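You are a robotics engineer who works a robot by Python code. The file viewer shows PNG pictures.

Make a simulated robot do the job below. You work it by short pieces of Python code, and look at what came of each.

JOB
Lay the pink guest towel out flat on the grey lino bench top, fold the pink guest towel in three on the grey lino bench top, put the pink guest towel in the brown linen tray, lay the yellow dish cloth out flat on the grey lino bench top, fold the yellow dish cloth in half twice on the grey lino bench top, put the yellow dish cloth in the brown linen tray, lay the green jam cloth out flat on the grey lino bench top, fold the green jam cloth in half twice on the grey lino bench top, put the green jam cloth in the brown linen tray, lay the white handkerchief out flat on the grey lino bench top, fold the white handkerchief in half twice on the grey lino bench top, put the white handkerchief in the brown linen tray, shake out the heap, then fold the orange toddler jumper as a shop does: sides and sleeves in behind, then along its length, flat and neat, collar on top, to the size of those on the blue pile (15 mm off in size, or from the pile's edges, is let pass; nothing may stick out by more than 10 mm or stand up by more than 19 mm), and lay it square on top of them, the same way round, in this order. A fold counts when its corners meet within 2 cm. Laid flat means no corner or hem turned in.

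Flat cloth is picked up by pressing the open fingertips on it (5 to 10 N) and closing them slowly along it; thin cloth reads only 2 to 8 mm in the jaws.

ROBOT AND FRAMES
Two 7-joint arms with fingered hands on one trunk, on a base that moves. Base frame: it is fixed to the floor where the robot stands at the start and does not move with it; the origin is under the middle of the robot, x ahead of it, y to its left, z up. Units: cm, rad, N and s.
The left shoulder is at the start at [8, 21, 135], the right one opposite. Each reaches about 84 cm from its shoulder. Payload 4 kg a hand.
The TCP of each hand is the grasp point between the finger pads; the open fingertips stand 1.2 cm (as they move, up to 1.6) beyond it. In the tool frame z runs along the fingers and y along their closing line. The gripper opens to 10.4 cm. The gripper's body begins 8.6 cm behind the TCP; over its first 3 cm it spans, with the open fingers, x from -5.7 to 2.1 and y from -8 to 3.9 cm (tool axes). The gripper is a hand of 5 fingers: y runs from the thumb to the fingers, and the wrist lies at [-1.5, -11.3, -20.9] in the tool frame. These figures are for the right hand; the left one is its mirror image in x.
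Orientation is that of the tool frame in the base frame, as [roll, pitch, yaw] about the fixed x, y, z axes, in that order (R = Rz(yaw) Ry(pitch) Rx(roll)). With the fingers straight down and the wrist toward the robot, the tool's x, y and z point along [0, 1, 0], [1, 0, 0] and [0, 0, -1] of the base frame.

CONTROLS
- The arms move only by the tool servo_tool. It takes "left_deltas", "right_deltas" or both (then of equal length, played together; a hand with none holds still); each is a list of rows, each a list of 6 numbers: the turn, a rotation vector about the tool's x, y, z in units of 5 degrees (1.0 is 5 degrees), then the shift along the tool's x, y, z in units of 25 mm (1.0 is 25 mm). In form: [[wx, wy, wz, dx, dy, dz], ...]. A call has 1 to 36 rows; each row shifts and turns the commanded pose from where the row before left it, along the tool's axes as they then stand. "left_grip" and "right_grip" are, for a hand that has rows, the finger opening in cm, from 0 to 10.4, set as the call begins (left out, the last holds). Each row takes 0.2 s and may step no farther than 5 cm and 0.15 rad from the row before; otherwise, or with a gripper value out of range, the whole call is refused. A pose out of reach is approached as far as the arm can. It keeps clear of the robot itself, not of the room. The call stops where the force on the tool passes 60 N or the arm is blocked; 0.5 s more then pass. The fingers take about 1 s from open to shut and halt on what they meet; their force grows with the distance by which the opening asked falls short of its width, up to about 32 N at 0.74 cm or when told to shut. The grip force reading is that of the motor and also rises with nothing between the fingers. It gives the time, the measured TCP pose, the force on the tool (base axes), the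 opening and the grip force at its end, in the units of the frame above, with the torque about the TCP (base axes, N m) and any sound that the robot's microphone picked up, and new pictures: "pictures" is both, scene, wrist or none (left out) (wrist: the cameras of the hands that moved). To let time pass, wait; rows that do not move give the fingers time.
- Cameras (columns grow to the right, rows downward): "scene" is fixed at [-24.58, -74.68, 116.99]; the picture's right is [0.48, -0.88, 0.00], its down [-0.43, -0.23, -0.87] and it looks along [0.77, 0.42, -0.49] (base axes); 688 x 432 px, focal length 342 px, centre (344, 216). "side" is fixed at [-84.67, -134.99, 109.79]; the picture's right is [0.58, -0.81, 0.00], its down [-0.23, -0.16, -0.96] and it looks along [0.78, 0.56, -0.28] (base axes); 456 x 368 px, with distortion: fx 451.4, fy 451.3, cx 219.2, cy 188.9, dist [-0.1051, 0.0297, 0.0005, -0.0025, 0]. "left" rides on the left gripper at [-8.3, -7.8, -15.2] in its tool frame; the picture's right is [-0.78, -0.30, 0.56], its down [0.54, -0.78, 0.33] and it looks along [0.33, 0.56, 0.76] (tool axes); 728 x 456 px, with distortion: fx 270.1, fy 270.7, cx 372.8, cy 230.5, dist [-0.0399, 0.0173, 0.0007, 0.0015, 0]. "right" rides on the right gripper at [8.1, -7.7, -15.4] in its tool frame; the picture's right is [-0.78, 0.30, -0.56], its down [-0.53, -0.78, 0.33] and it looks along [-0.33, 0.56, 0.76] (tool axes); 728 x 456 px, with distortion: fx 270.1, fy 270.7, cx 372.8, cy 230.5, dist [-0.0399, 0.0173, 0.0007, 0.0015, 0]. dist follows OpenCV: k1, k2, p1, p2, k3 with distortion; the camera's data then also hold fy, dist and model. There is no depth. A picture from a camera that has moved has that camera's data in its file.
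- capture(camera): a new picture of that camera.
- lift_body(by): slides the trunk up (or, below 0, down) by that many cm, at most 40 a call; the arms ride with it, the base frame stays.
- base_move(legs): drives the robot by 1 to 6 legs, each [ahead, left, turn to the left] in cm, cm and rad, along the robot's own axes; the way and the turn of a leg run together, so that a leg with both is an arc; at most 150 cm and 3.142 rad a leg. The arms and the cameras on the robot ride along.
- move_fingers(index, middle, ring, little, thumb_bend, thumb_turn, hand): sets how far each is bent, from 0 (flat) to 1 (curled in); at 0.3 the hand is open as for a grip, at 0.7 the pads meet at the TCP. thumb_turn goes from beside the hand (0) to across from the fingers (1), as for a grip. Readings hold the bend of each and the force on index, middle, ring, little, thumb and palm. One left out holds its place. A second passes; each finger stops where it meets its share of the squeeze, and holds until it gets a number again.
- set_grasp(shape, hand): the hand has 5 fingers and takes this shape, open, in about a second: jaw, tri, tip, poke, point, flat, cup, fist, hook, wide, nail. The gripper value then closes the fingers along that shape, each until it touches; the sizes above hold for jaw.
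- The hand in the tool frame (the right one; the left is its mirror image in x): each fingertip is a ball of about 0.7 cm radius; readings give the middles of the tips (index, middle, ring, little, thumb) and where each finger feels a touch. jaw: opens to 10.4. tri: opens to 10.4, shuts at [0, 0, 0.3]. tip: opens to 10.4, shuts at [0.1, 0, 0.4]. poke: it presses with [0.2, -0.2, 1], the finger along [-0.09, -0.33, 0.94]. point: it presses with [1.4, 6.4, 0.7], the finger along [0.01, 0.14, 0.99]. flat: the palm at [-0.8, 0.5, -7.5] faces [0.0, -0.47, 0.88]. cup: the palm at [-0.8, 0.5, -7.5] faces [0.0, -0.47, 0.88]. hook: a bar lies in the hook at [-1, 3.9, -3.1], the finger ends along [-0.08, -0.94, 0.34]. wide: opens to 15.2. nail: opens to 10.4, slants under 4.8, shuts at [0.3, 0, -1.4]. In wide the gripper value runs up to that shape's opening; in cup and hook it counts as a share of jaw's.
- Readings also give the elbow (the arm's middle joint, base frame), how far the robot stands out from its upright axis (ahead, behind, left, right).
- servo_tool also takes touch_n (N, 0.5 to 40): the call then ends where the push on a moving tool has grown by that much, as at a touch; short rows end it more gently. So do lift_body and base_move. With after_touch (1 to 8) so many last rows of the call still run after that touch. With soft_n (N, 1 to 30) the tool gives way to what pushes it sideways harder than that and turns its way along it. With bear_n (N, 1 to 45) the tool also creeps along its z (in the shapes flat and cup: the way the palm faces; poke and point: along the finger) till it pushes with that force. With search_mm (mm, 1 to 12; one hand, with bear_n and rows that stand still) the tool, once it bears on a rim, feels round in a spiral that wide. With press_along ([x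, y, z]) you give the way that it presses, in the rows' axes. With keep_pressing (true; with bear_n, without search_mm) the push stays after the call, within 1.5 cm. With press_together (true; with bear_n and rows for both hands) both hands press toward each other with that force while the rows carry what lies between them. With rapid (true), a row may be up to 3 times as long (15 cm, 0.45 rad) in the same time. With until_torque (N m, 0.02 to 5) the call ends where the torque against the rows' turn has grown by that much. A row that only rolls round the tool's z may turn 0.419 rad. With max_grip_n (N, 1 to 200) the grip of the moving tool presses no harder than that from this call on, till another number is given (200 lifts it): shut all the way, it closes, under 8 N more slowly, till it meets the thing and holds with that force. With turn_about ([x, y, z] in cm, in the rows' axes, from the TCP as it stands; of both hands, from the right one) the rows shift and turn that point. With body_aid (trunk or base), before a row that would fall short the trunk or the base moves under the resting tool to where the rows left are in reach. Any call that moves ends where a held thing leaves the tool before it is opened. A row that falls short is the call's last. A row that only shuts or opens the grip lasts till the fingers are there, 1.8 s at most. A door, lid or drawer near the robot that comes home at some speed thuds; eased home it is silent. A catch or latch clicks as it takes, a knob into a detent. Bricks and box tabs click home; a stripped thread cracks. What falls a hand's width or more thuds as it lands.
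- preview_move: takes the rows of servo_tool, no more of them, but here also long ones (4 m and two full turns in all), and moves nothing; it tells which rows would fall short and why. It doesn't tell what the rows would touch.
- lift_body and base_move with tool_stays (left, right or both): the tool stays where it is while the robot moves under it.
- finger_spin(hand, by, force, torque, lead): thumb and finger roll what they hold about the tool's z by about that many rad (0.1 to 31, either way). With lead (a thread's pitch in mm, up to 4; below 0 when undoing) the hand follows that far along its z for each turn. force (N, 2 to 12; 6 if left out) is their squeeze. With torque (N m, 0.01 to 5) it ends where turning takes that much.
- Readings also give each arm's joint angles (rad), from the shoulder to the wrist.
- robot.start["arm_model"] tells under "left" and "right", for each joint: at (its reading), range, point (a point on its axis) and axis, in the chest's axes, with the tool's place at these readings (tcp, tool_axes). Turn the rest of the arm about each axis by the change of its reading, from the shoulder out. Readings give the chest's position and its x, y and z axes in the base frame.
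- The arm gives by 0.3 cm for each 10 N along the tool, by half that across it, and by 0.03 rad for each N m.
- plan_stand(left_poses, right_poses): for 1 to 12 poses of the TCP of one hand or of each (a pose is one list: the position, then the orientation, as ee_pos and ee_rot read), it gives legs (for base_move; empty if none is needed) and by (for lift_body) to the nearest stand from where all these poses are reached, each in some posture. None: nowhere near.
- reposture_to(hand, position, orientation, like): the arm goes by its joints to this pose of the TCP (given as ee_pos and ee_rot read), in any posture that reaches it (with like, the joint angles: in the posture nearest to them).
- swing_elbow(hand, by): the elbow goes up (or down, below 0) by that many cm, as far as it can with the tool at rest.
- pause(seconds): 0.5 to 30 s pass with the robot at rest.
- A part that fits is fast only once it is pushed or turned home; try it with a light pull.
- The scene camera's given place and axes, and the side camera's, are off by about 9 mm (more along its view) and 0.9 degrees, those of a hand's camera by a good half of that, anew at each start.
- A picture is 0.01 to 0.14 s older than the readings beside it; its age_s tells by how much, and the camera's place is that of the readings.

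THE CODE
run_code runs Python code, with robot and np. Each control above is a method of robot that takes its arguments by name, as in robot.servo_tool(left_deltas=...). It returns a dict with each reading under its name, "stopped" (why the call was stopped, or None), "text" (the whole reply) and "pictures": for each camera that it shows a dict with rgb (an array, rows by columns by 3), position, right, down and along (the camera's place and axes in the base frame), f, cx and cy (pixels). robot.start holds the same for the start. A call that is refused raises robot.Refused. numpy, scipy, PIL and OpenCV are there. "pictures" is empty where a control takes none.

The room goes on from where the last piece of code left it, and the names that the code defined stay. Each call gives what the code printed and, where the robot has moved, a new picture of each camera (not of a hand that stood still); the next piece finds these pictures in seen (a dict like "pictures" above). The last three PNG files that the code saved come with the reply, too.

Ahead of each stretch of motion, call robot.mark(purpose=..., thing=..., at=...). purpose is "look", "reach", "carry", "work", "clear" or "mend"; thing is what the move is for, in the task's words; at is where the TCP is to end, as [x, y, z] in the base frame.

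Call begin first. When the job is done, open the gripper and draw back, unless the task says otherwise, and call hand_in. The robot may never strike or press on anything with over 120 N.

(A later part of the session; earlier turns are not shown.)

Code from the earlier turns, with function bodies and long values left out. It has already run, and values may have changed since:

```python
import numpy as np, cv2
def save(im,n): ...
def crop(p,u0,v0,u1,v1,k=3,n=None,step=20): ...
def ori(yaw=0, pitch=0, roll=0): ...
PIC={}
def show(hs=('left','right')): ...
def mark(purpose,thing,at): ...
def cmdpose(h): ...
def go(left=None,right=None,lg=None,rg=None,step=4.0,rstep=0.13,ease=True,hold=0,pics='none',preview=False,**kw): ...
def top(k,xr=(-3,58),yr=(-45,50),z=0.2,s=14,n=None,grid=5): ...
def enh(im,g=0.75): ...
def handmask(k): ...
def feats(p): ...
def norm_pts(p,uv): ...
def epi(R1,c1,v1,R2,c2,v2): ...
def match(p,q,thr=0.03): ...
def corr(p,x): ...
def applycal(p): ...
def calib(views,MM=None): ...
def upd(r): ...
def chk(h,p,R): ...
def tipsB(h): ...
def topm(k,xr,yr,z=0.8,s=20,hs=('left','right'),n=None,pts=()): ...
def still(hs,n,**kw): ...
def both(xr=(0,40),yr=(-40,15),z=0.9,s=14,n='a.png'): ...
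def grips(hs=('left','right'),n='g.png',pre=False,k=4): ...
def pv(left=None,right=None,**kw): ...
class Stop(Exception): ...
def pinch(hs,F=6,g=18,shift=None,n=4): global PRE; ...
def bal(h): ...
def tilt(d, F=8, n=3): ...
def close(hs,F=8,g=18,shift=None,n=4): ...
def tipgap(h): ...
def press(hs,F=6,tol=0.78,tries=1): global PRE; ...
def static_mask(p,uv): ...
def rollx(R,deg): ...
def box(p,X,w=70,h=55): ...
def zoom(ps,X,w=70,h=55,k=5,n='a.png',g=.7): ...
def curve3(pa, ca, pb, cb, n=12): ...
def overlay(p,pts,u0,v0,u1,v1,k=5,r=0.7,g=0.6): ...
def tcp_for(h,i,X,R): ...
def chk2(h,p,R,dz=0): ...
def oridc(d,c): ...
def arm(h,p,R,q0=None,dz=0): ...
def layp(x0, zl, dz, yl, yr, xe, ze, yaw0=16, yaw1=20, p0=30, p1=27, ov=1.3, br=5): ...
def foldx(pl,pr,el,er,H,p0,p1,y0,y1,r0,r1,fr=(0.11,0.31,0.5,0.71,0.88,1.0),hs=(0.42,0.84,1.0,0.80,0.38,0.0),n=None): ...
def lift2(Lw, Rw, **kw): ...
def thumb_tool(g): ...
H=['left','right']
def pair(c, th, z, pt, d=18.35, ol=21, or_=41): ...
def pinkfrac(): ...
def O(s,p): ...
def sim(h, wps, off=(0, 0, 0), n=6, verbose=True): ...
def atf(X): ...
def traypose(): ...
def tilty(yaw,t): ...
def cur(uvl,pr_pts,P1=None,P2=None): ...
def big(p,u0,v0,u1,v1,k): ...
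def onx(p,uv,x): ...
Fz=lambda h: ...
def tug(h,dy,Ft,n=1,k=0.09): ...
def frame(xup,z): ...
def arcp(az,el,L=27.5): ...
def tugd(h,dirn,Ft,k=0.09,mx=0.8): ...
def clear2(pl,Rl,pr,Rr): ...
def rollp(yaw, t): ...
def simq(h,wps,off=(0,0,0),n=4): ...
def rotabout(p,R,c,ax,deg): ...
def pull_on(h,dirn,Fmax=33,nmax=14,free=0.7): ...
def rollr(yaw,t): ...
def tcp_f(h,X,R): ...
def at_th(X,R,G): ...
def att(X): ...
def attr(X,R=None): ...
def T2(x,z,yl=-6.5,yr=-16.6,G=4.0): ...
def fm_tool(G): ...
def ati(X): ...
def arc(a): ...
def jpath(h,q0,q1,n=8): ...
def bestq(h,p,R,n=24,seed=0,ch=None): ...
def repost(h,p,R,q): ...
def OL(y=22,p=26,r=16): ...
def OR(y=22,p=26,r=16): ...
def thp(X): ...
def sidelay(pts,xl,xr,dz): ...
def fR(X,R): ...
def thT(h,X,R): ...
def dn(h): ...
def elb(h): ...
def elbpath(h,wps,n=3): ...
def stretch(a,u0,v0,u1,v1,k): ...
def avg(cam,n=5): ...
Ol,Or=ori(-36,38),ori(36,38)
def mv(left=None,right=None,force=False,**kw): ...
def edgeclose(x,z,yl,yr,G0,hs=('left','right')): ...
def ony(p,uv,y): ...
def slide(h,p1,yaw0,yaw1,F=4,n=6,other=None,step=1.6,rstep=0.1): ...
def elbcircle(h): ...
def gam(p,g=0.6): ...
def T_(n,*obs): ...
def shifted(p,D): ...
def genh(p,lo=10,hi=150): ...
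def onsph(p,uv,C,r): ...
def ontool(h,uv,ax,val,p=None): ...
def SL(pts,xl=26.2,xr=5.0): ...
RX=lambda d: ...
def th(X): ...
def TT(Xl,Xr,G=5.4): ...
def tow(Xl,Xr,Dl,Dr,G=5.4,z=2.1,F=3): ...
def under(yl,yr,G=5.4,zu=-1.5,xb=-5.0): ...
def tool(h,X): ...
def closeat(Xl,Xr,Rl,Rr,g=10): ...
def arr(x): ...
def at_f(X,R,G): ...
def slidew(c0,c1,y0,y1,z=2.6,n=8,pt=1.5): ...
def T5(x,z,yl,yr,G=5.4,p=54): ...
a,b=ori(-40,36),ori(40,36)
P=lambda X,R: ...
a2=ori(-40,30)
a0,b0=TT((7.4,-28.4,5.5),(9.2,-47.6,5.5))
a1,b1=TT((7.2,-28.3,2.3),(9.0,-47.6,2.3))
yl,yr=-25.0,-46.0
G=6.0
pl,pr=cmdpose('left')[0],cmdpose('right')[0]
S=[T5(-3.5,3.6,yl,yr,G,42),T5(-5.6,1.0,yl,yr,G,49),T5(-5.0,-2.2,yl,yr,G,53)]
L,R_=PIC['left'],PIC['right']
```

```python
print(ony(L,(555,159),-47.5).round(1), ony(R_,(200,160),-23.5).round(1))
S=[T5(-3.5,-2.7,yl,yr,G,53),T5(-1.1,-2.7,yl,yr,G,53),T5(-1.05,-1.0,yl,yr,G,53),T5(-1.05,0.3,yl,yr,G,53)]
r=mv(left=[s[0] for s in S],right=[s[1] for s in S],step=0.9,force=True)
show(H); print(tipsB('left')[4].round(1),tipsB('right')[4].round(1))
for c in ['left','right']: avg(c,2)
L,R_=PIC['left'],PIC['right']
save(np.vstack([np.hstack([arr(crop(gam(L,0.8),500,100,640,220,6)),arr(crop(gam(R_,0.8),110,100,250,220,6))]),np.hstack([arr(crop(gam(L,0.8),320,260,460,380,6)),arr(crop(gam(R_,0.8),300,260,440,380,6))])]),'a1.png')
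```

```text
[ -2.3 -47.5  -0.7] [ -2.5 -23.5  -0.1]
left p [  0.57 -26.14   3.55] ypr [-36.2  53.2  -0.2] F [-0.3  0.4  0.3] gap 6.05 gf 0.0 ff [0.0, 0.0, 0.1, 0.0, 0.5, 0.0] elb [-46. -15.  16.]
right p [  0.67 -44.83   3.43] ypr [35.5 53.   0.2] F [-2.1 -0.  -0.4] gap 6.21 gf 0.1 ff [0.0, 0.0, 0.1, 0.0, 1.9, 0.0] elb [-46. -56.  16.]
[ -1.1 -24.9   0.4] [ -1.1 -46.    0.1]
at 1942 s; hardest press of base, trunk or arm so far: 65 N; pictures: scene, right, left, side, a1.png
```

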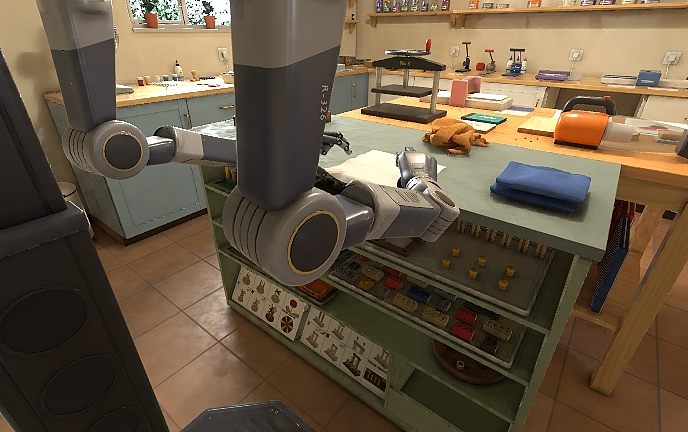

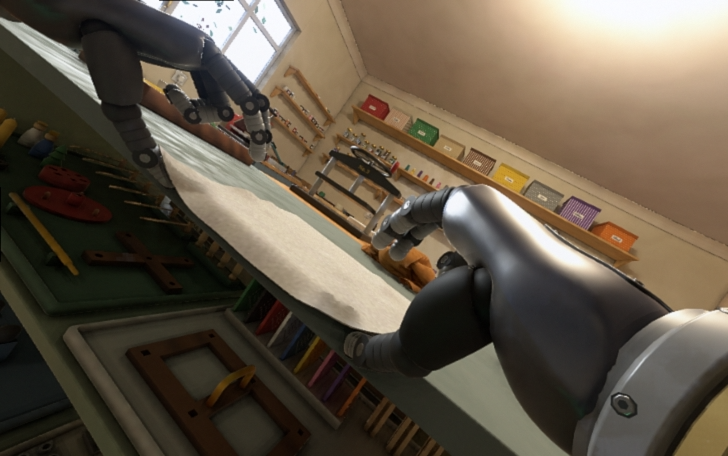

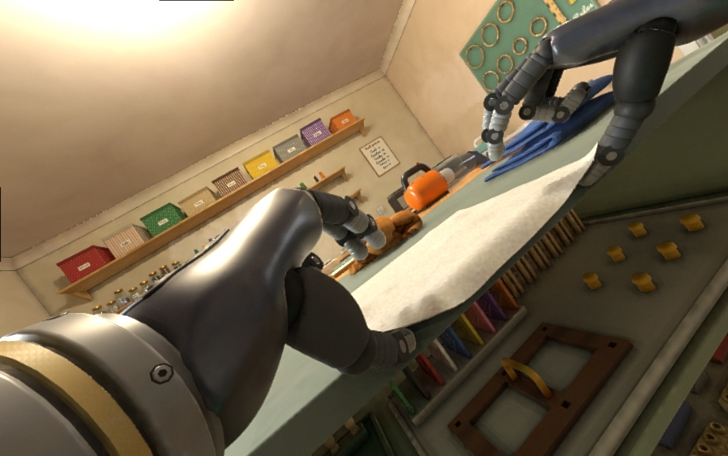

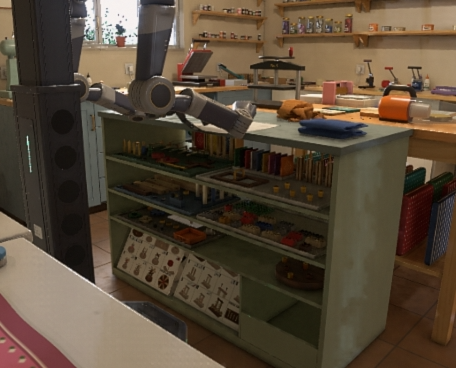

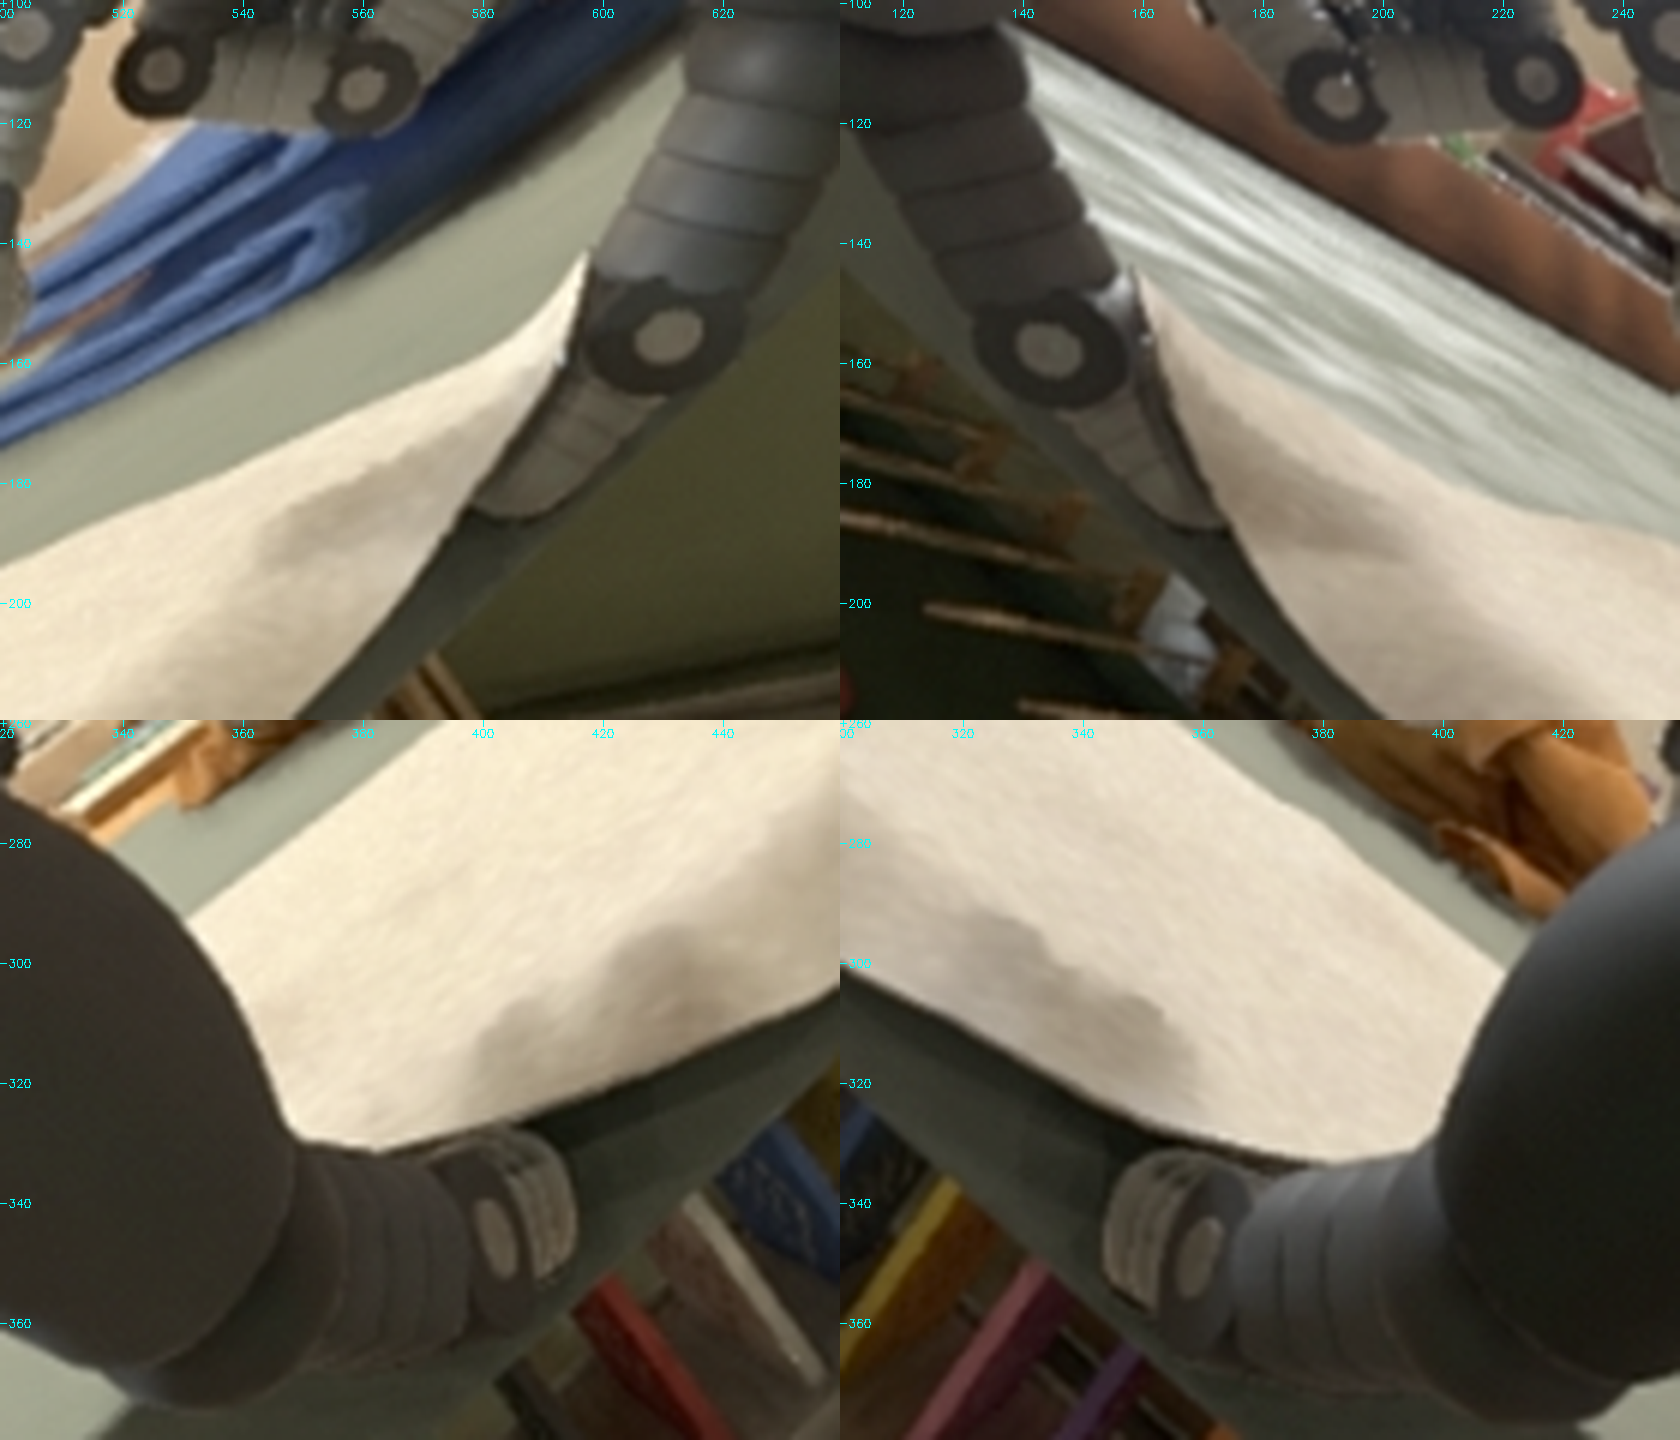

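```python
a,b=ori(-36,53),ori(36,53)
r=closeat((-1.25,-24.95,1.35),(-1.3,-46.0,1.35),a,b,g=10)
r=still(H,2)
show(H); print(tipgap('left'),tipgap('right'))
for c in ['left','right']: avg(c,1)
L,R_=PIC['left'],PIC['right']
save(np.vstack([np.hstack([arr(crop(gam(L,0.8),500,90,640,210,6)),arr(crop(gam(R_,0.8),110,90,250,210,6))]),np.hstack([arr(crop(gam(L,0.8),320,230,460,350,6)),arr(crop(gam(R_,0.8),300,230,440,350,6))])]),'a1.png')
```

```text
left p [ -0.93 -25.15   2.04] ypr [-35.7  53.3  -0. ] F [ 0.9 -0.4  1.8] gap 0.01 gf 9.4 ff [0.0, 0.0, 0.0, 0.0, 0.0, 0.0] elb [-47. -16.  16.]
right p [ -1.39 -45.8    2.08] ypr [36.1 53.1  0.1] F [-0.3  0.6  0.5] gap 0.0 gf 10.2 ff [0.1, 0.0, 0.1, 0.1, 0.1, 0.0] elb [-47. -55.  17.]
[1.05, 1.11] [1.01, 1.08]
at 1946 s; hardest press of base, trunk or arm so far: 65 N; pictures: scene, right, left, side, a1.png
```

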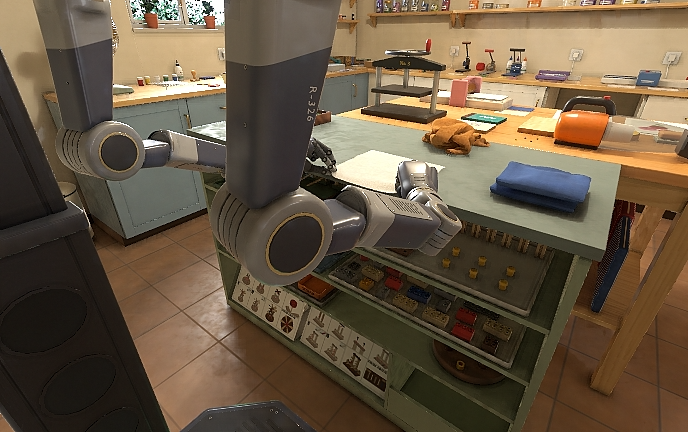

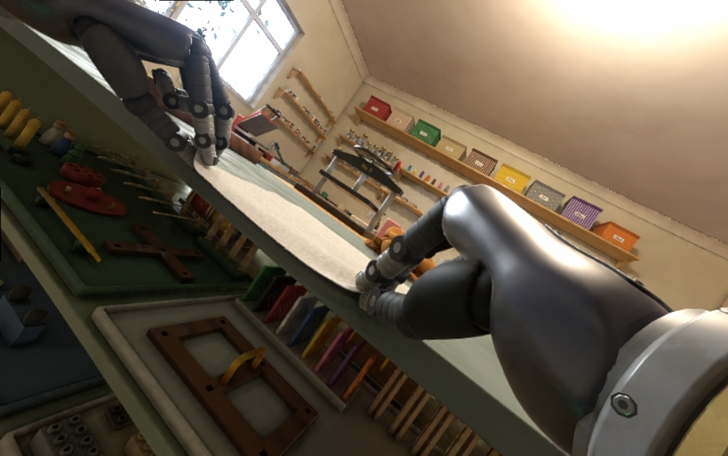

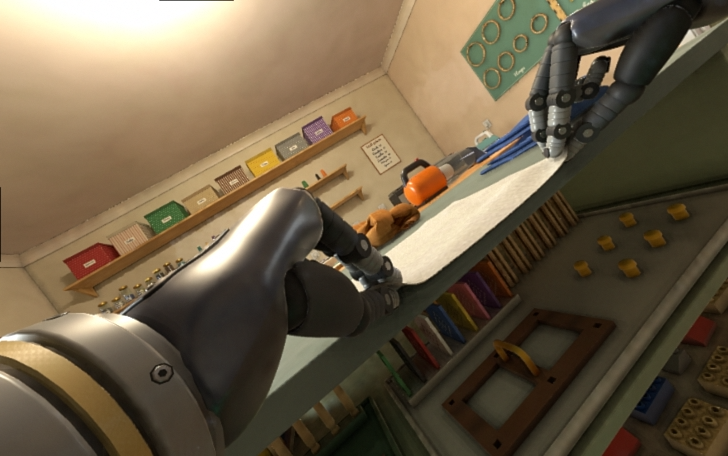

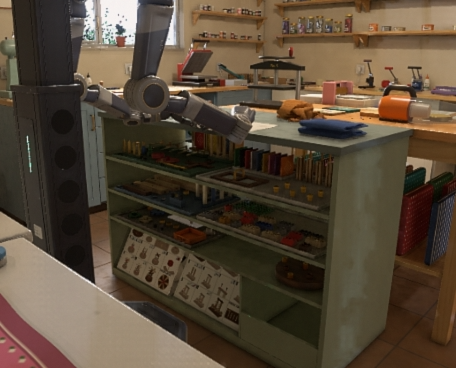

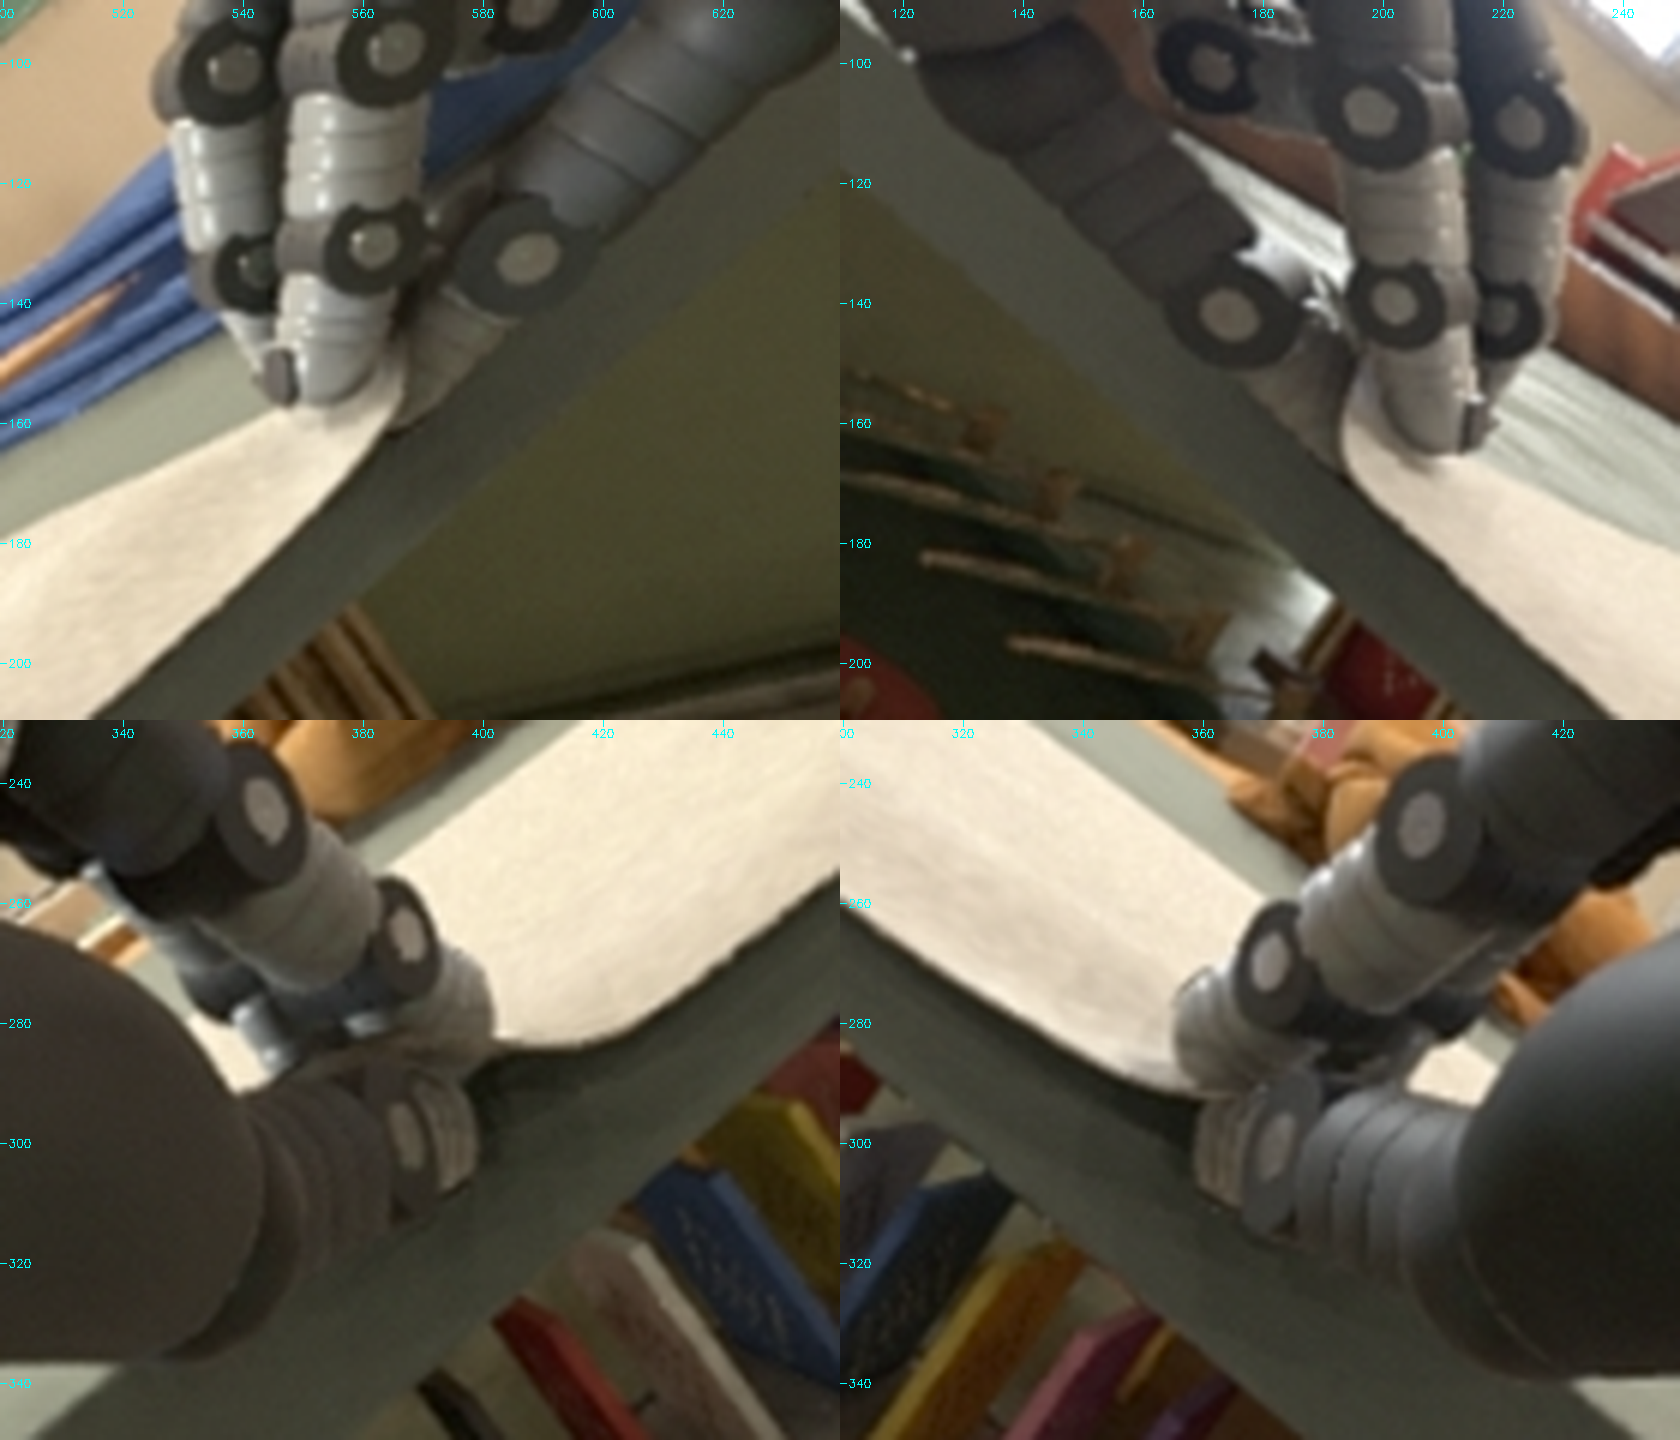

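```python
mark('work','white handkerchief',(19,-35.5,3.6))
pl,pr=cmdpose('left')[0],cmdpose('right')[0]
yl_,yr_=-25.2,-45.75
O=lambda s,y,p,ro:ori(s*y,p,s*ro)
r=mv(left=[((1.3,yl_,5.0),O(-1,34,46,1)),((5.0,yl_,8.2),O(-1,30,36,4))],right=[((0.9,yr_,5.0),O(1,34,46,1)),((4.5,yr_,8.2),O(1,30,36,4))],step=2.0,force=True)
r=upd(robot.base_move(legs=[[5.5,0,0]]))
Wl,Wr=O(-1,22,12,8),O(1,22,12,8)
r=mv(left=[((13.6,yl_,7.8),O(-1,25,20,7)),((16.3,yl_,6.4),Wl)],right=[((13.0,yr_,7.8),O(1,25,20,7)),((15.6,yr_,6.4),Wr)],step=1.8,force=True)
show(H); print(tipgap('left'),tipgap('right'))
for c in ['left','right']: avg(c,2)
both((2,28),(-54,-18),z=0.9,s=24,n='a1.png')
```

```text
left p [ 16.41 -25.16   6.23] ypr [-22.1  11.9  -8. ] F [ 0.4 -1.4 -0.2] gap 0.01 gf 4.5 ff [0.0, 0.0, 0.0, 0.1, 0.1, 0.0] elb [-26. -13.  19.]
right p [ 15.64 -45.72   6.15] ypr [21.6 11.8  7.9] F [-0.9  0.1 -0.4] gap 0.0 gf 4.7 ff [0.0, 0.0, 0.0, 0.1, 0.0, 0.0] elb [-26. -62.  19.]
[1.12, 1.17] [1.13, 0.98]
at 1951 s; hardest press of base, trunk or arm so far: 65 N; pictures: scene, right, left, side, a1.png
```

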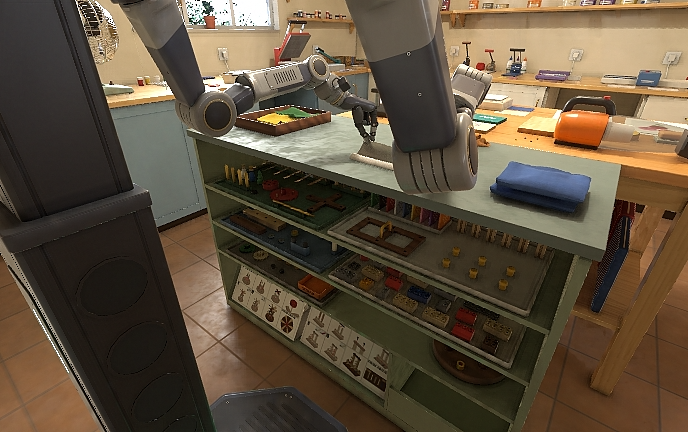

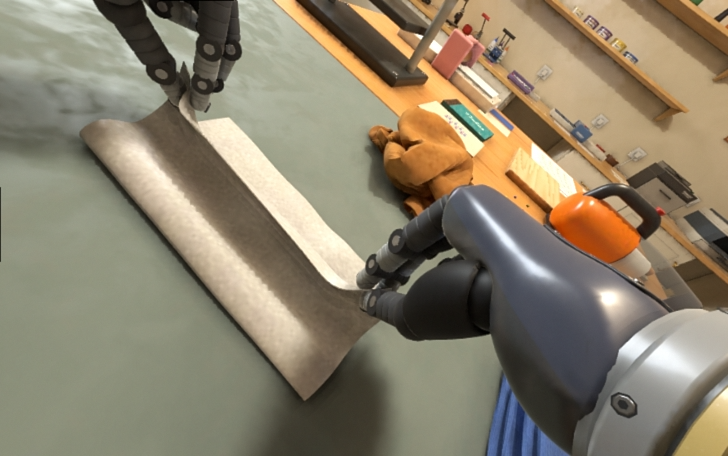

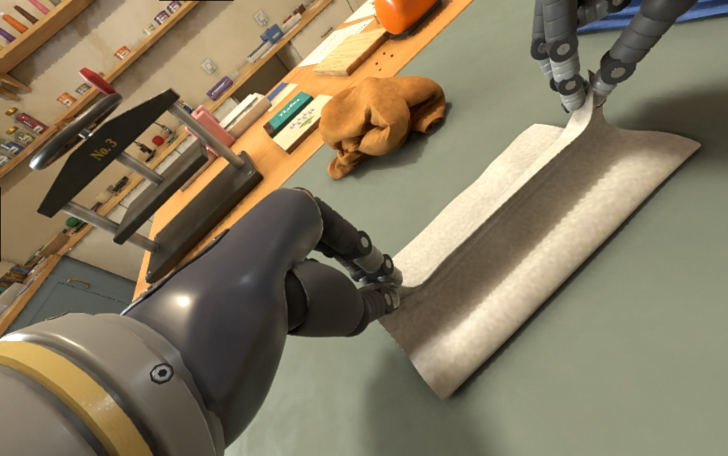

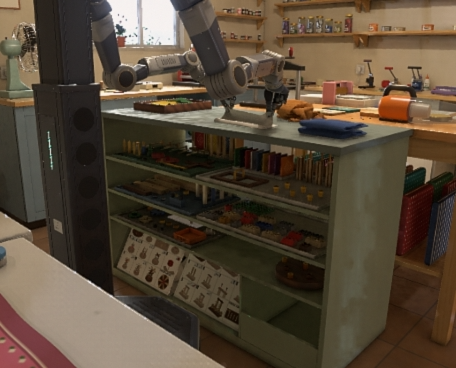

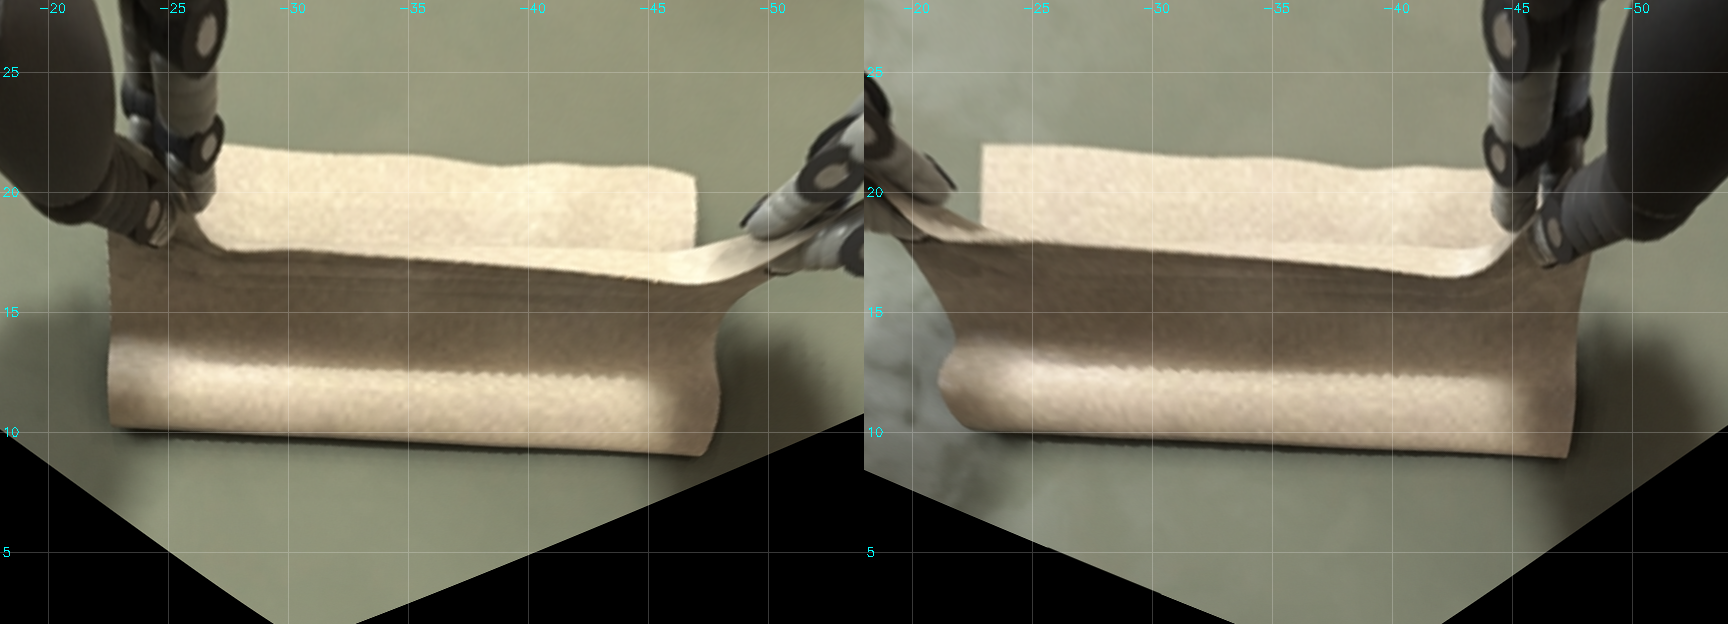

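```python
r=mv([((17.8,-24.95,5.0),Wl),((18.6,-24.8,3.6),Wl)],[((16.8,-45.5,5.0),Wr),((17.4,-45.35,3.6),Wr)],step=1.0,force=True)
Xl=tipsB('left')[4]; Xr=tipsB('right')[4]; print(Xl,Xr)
G=5.2
mark('clear','white handkerchief',(21,-35,5))
r=lift2([(at_th(Xl,Wl,G),Wl)],[(at_th(Xr,Wr,G),Wr)],lg=G,rg=G,step=0.8,ease=False,hold=1,force=True)
for c in ['left','right']: avg(c,2)
both((2,28),(-54,-18),z=0.9,s=24,n='a1.png')
```

```text
[ 17.85455222 -24.46761149   2.99691226] [ 16.53566181 -45.55835821   3.29719668]
at 1954 s; hardest press of base, trunk or arm so far: 65 N; pictures: scene, right, left, side, a1.png
```

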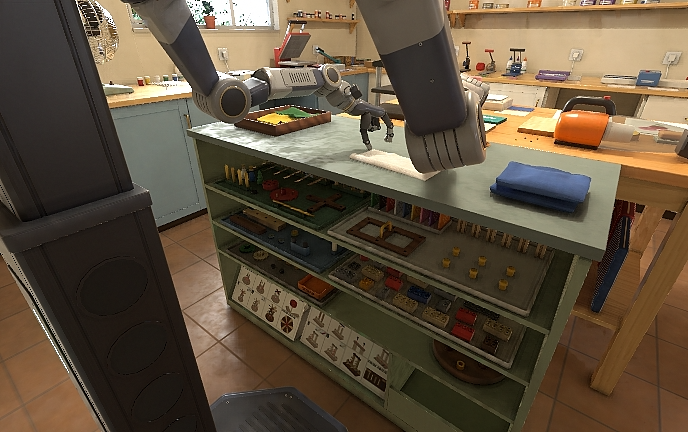

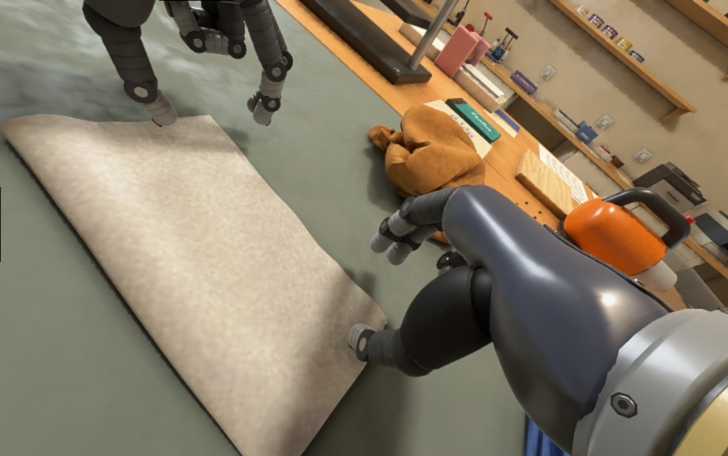

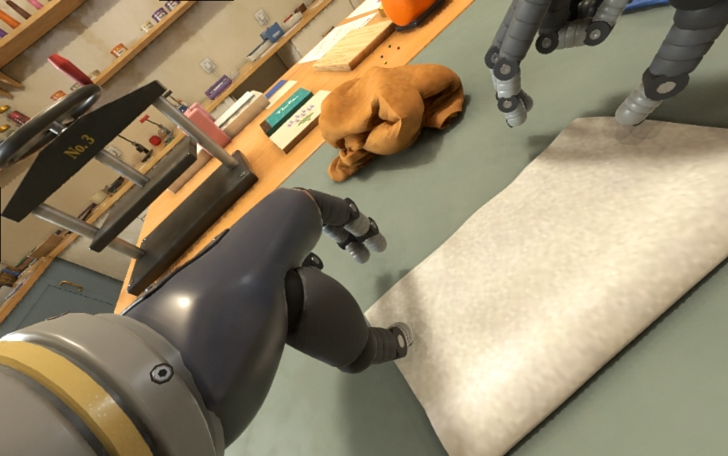

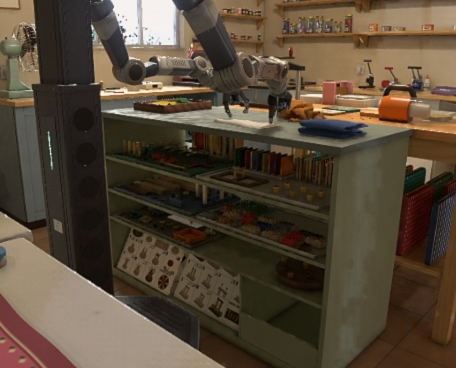

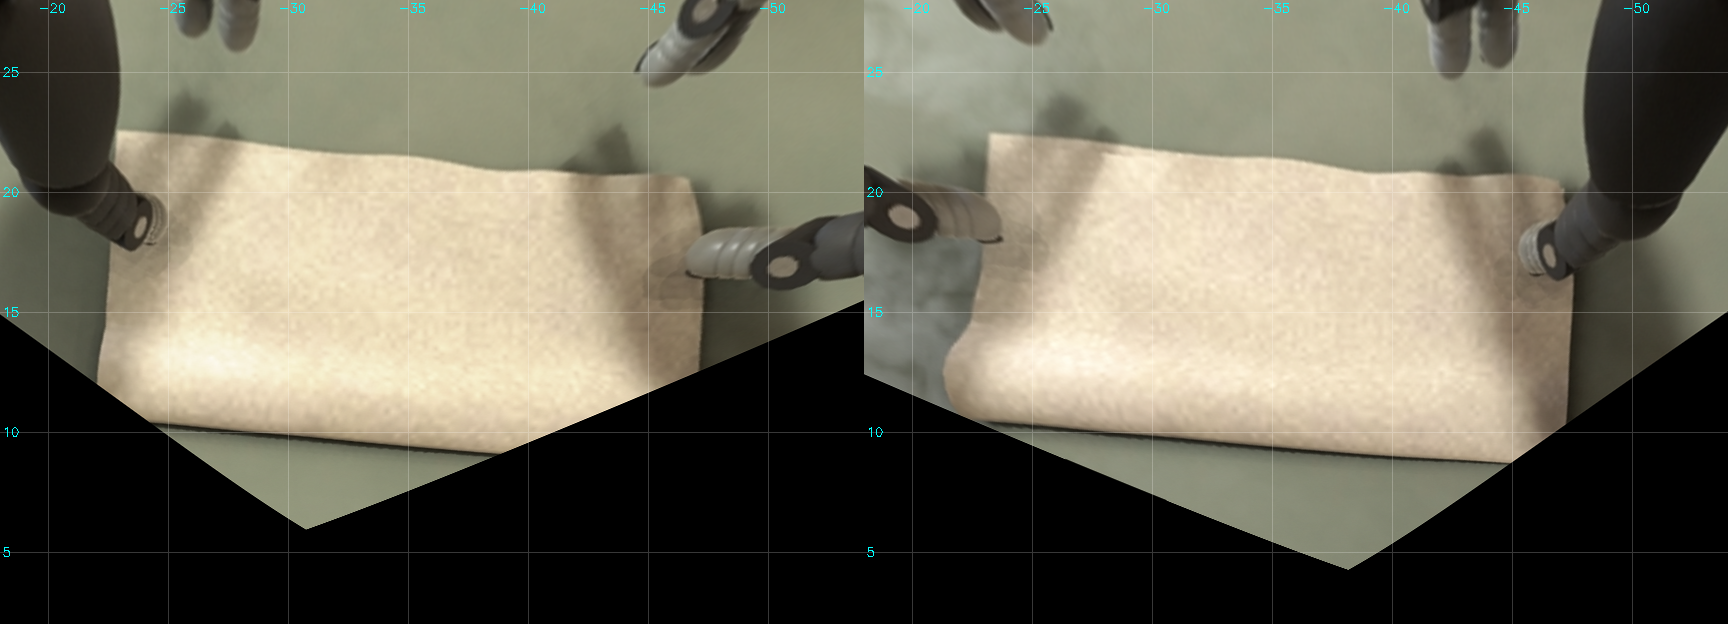

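```python
import cv2
for c in ['left','right']: avg(c,8)
def hp(p,s1=0.8,s2=5,k=9):
    g=p['rgb'].astype(np.float32).mean(2); g=np.log(g+10)
    d=cv2.GaussianBlur(g,(0,0),s1)-cv2.GaussianBlur(g,(0,0),s2)
    im=np.clip(128+d*128*k,0,255).astype(np.uint8)
    return dict(p,rgb=np.dstack([im]*3))
L,R_=PIC['left'],PIC['right']
save(np.vstack([np.hstack([top(hp(L),(12,26),(-52,-18),z=0.9,s=26),top(hp(R_),(12,26),(-52,-18),z=0.9,s=26)]),np.hstack([top(L,(12,26),(-52,-18),z=0.9,s=26),top(R_,(12,26),(-52,-18),z=0.9,s=26)])]),'a1.png')
save(np.hstack([arr(crop(L,520,90,660,190,6)),arr(crop(R_,130,90,270,190,6))]),'b1.png')
```

```text
at 1954 s; hardest press of base, trunk or arm so far: 65 N; pictures: a1.png, b1.png
```

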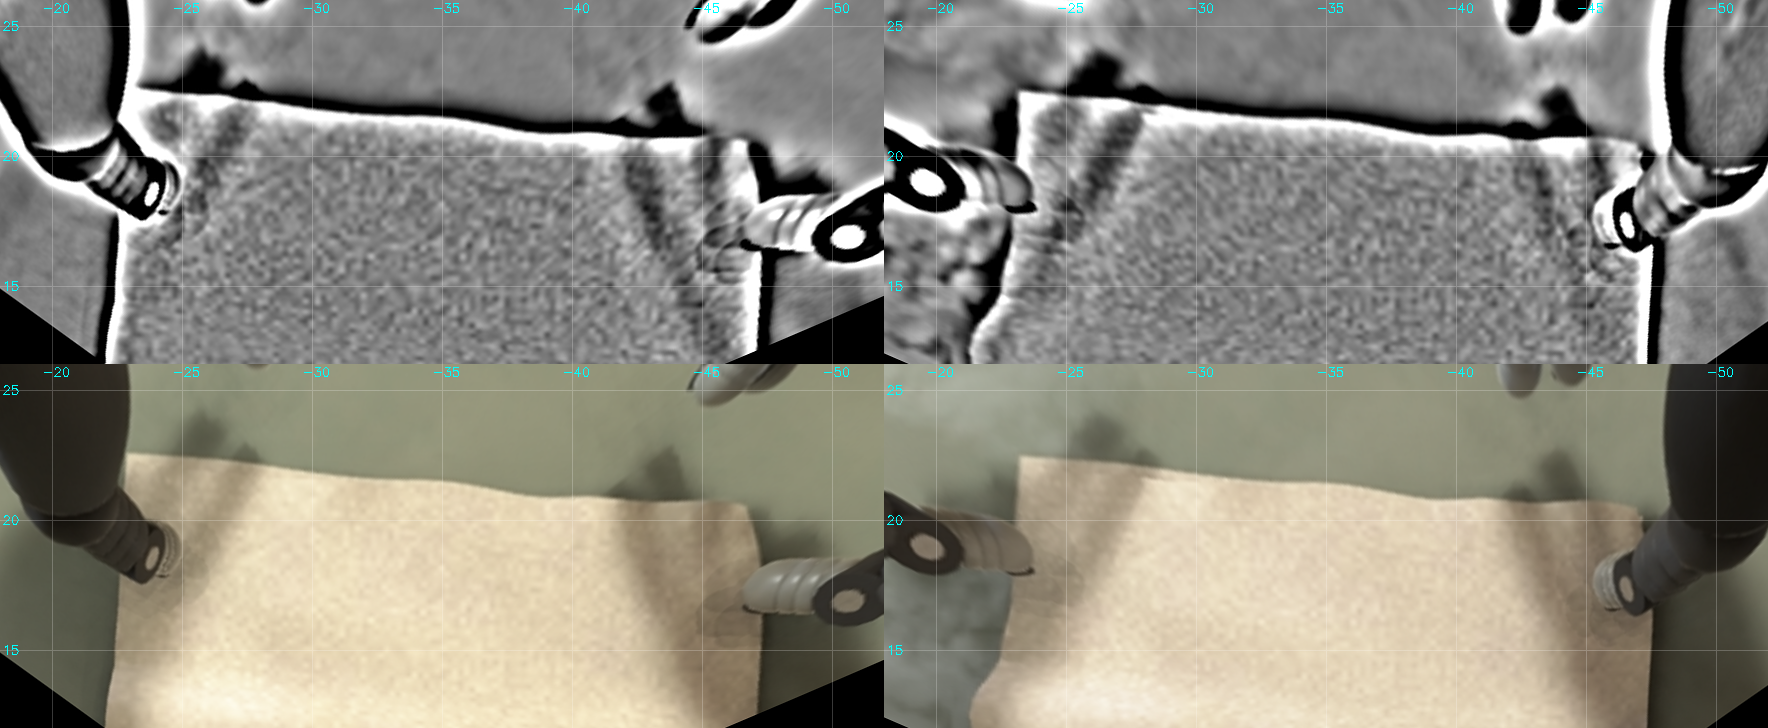

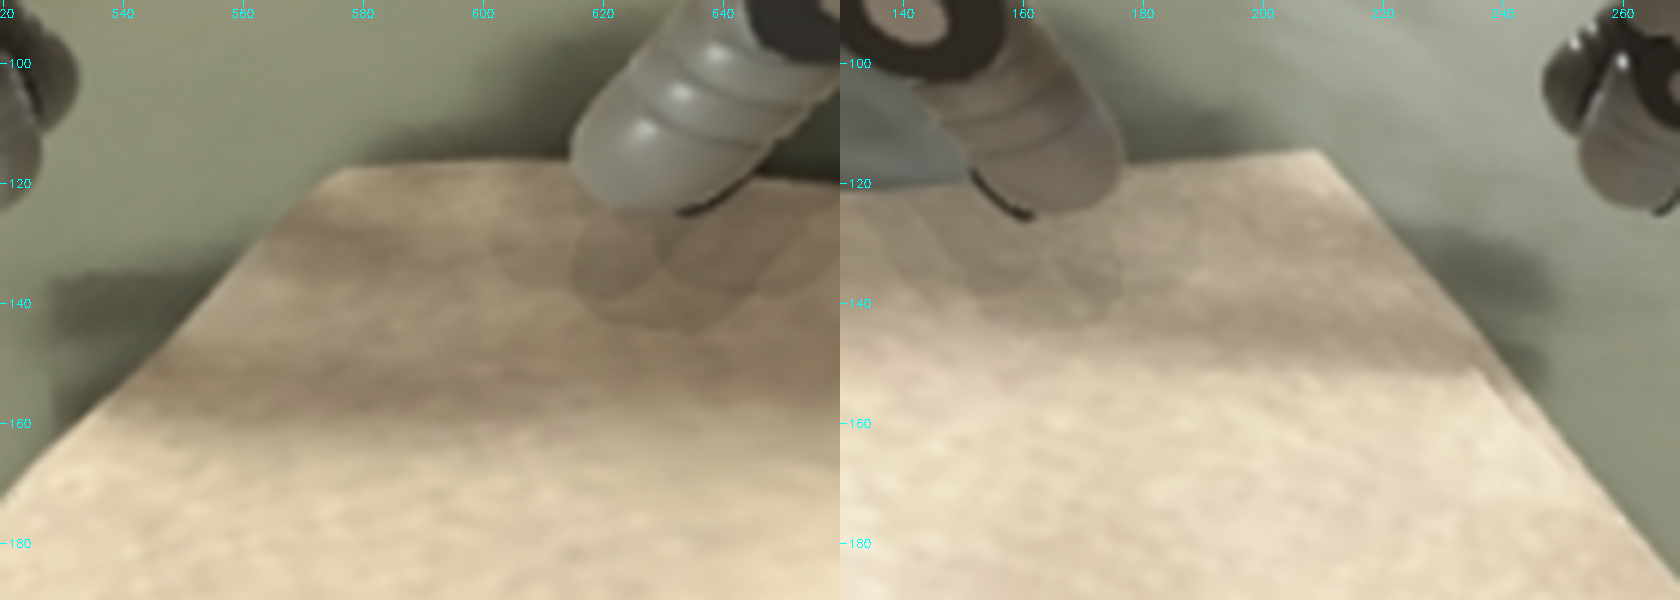

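```python
G=5.4
def two_turn(PL,PR,c1,dth,yr0=36,yr1=70,yl0=-36,yl1=-36,n=8,cmid=None,z=2.3,stretch=0.15):
    PL,PR=np.array(PL,float),np.array(PR,float); c=(PL+PR)/2; d=(PR-PL)/2; wl=[];wr=[]
    for k in range(0,n+3):
        f=min(1,k/n); t=np.radians(dth*f); Rm=np.array([[np.cos(t),-np.sin(t)],[np.sin(t),np.cos(t)]])
        cc=c+(cmid-c)*f if k<=n else cmid+(np.array(c1)-cmid)*(k-n)/2
        dd=Rm@d*(1+stretch*f/np.linalg.norm(d))
        a,b=ori(yl0+(yl1-yl0)*f,38),ori(yr0+(yr1-yr0)*f,38)
        wl.append((at_th((*(cc-dd),z),a,G),a)); wr.append((at_th((*(cc+dd),z),b,G),b))
    return wl,wr
wl,wr=two_turn((16.12,-27.0),(14.9,-42.8),(9.6,-35.3),94.3,cmid=np.array([13.6,-35.3]))
up=lambda w,h:(w[0]+[0,0,h],w[1])
pl,pr=cmdpose('left')[0],cmdpose('right')[0]
print(pv([up(wl[0],2.5)]+wl,[up(wr[0],2.5)]+wr)); print(elbpath('left',wl).round(0)[::5],elbpath('right',wr).round(0)[::5])
mark('reach','white handkerchief',(17.5,-35,4.3))
r=mv([(pl+[0,0,2.2],Wl),up(wl[0],2.2)],[(pr+[0,0,2.2],Wr),up(wr[0],2.2)],lg=G,rg=G,step=2,force=True)
upd(robot.pause(seconds=0.8))
for c in ['left','right']: avg(c,4)
both((2,28),(-54,-18),z=0.9,s=24,n='a1.png')
```

```text
PREVIEW: right hand would fall short: row 9, 10 (row 9: joint 4 at its end (1 is at the shoulder); short by 0.9 cm and 0.052 rad; another posture of the arm reaches the last pose; with body_aid the robot looks for a place from which the rows are in reach)
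False
[[ 21.  23. -27.]
 [ 15.  22. -29.]
 [ 12.  22. -30.]
 [ 10.  21. -30.]
 [  8.  21. -30.]
 [  8.  21. -30.]
 [  5.  22. -30.]] [[ 21. -26. -27.]
 [ 19. -25. -28.]
 [ 23. -25. -26.]
 [ 28. -24. -23.]
 [ 32. -21. -18.]
 [ 32. -19. -18.]
 [ 33. -17. -17.]]
at 1957 s; hardest press of base, trunk or arm so far: 65 N; pictures: scene, right, left, side, a1.png
```

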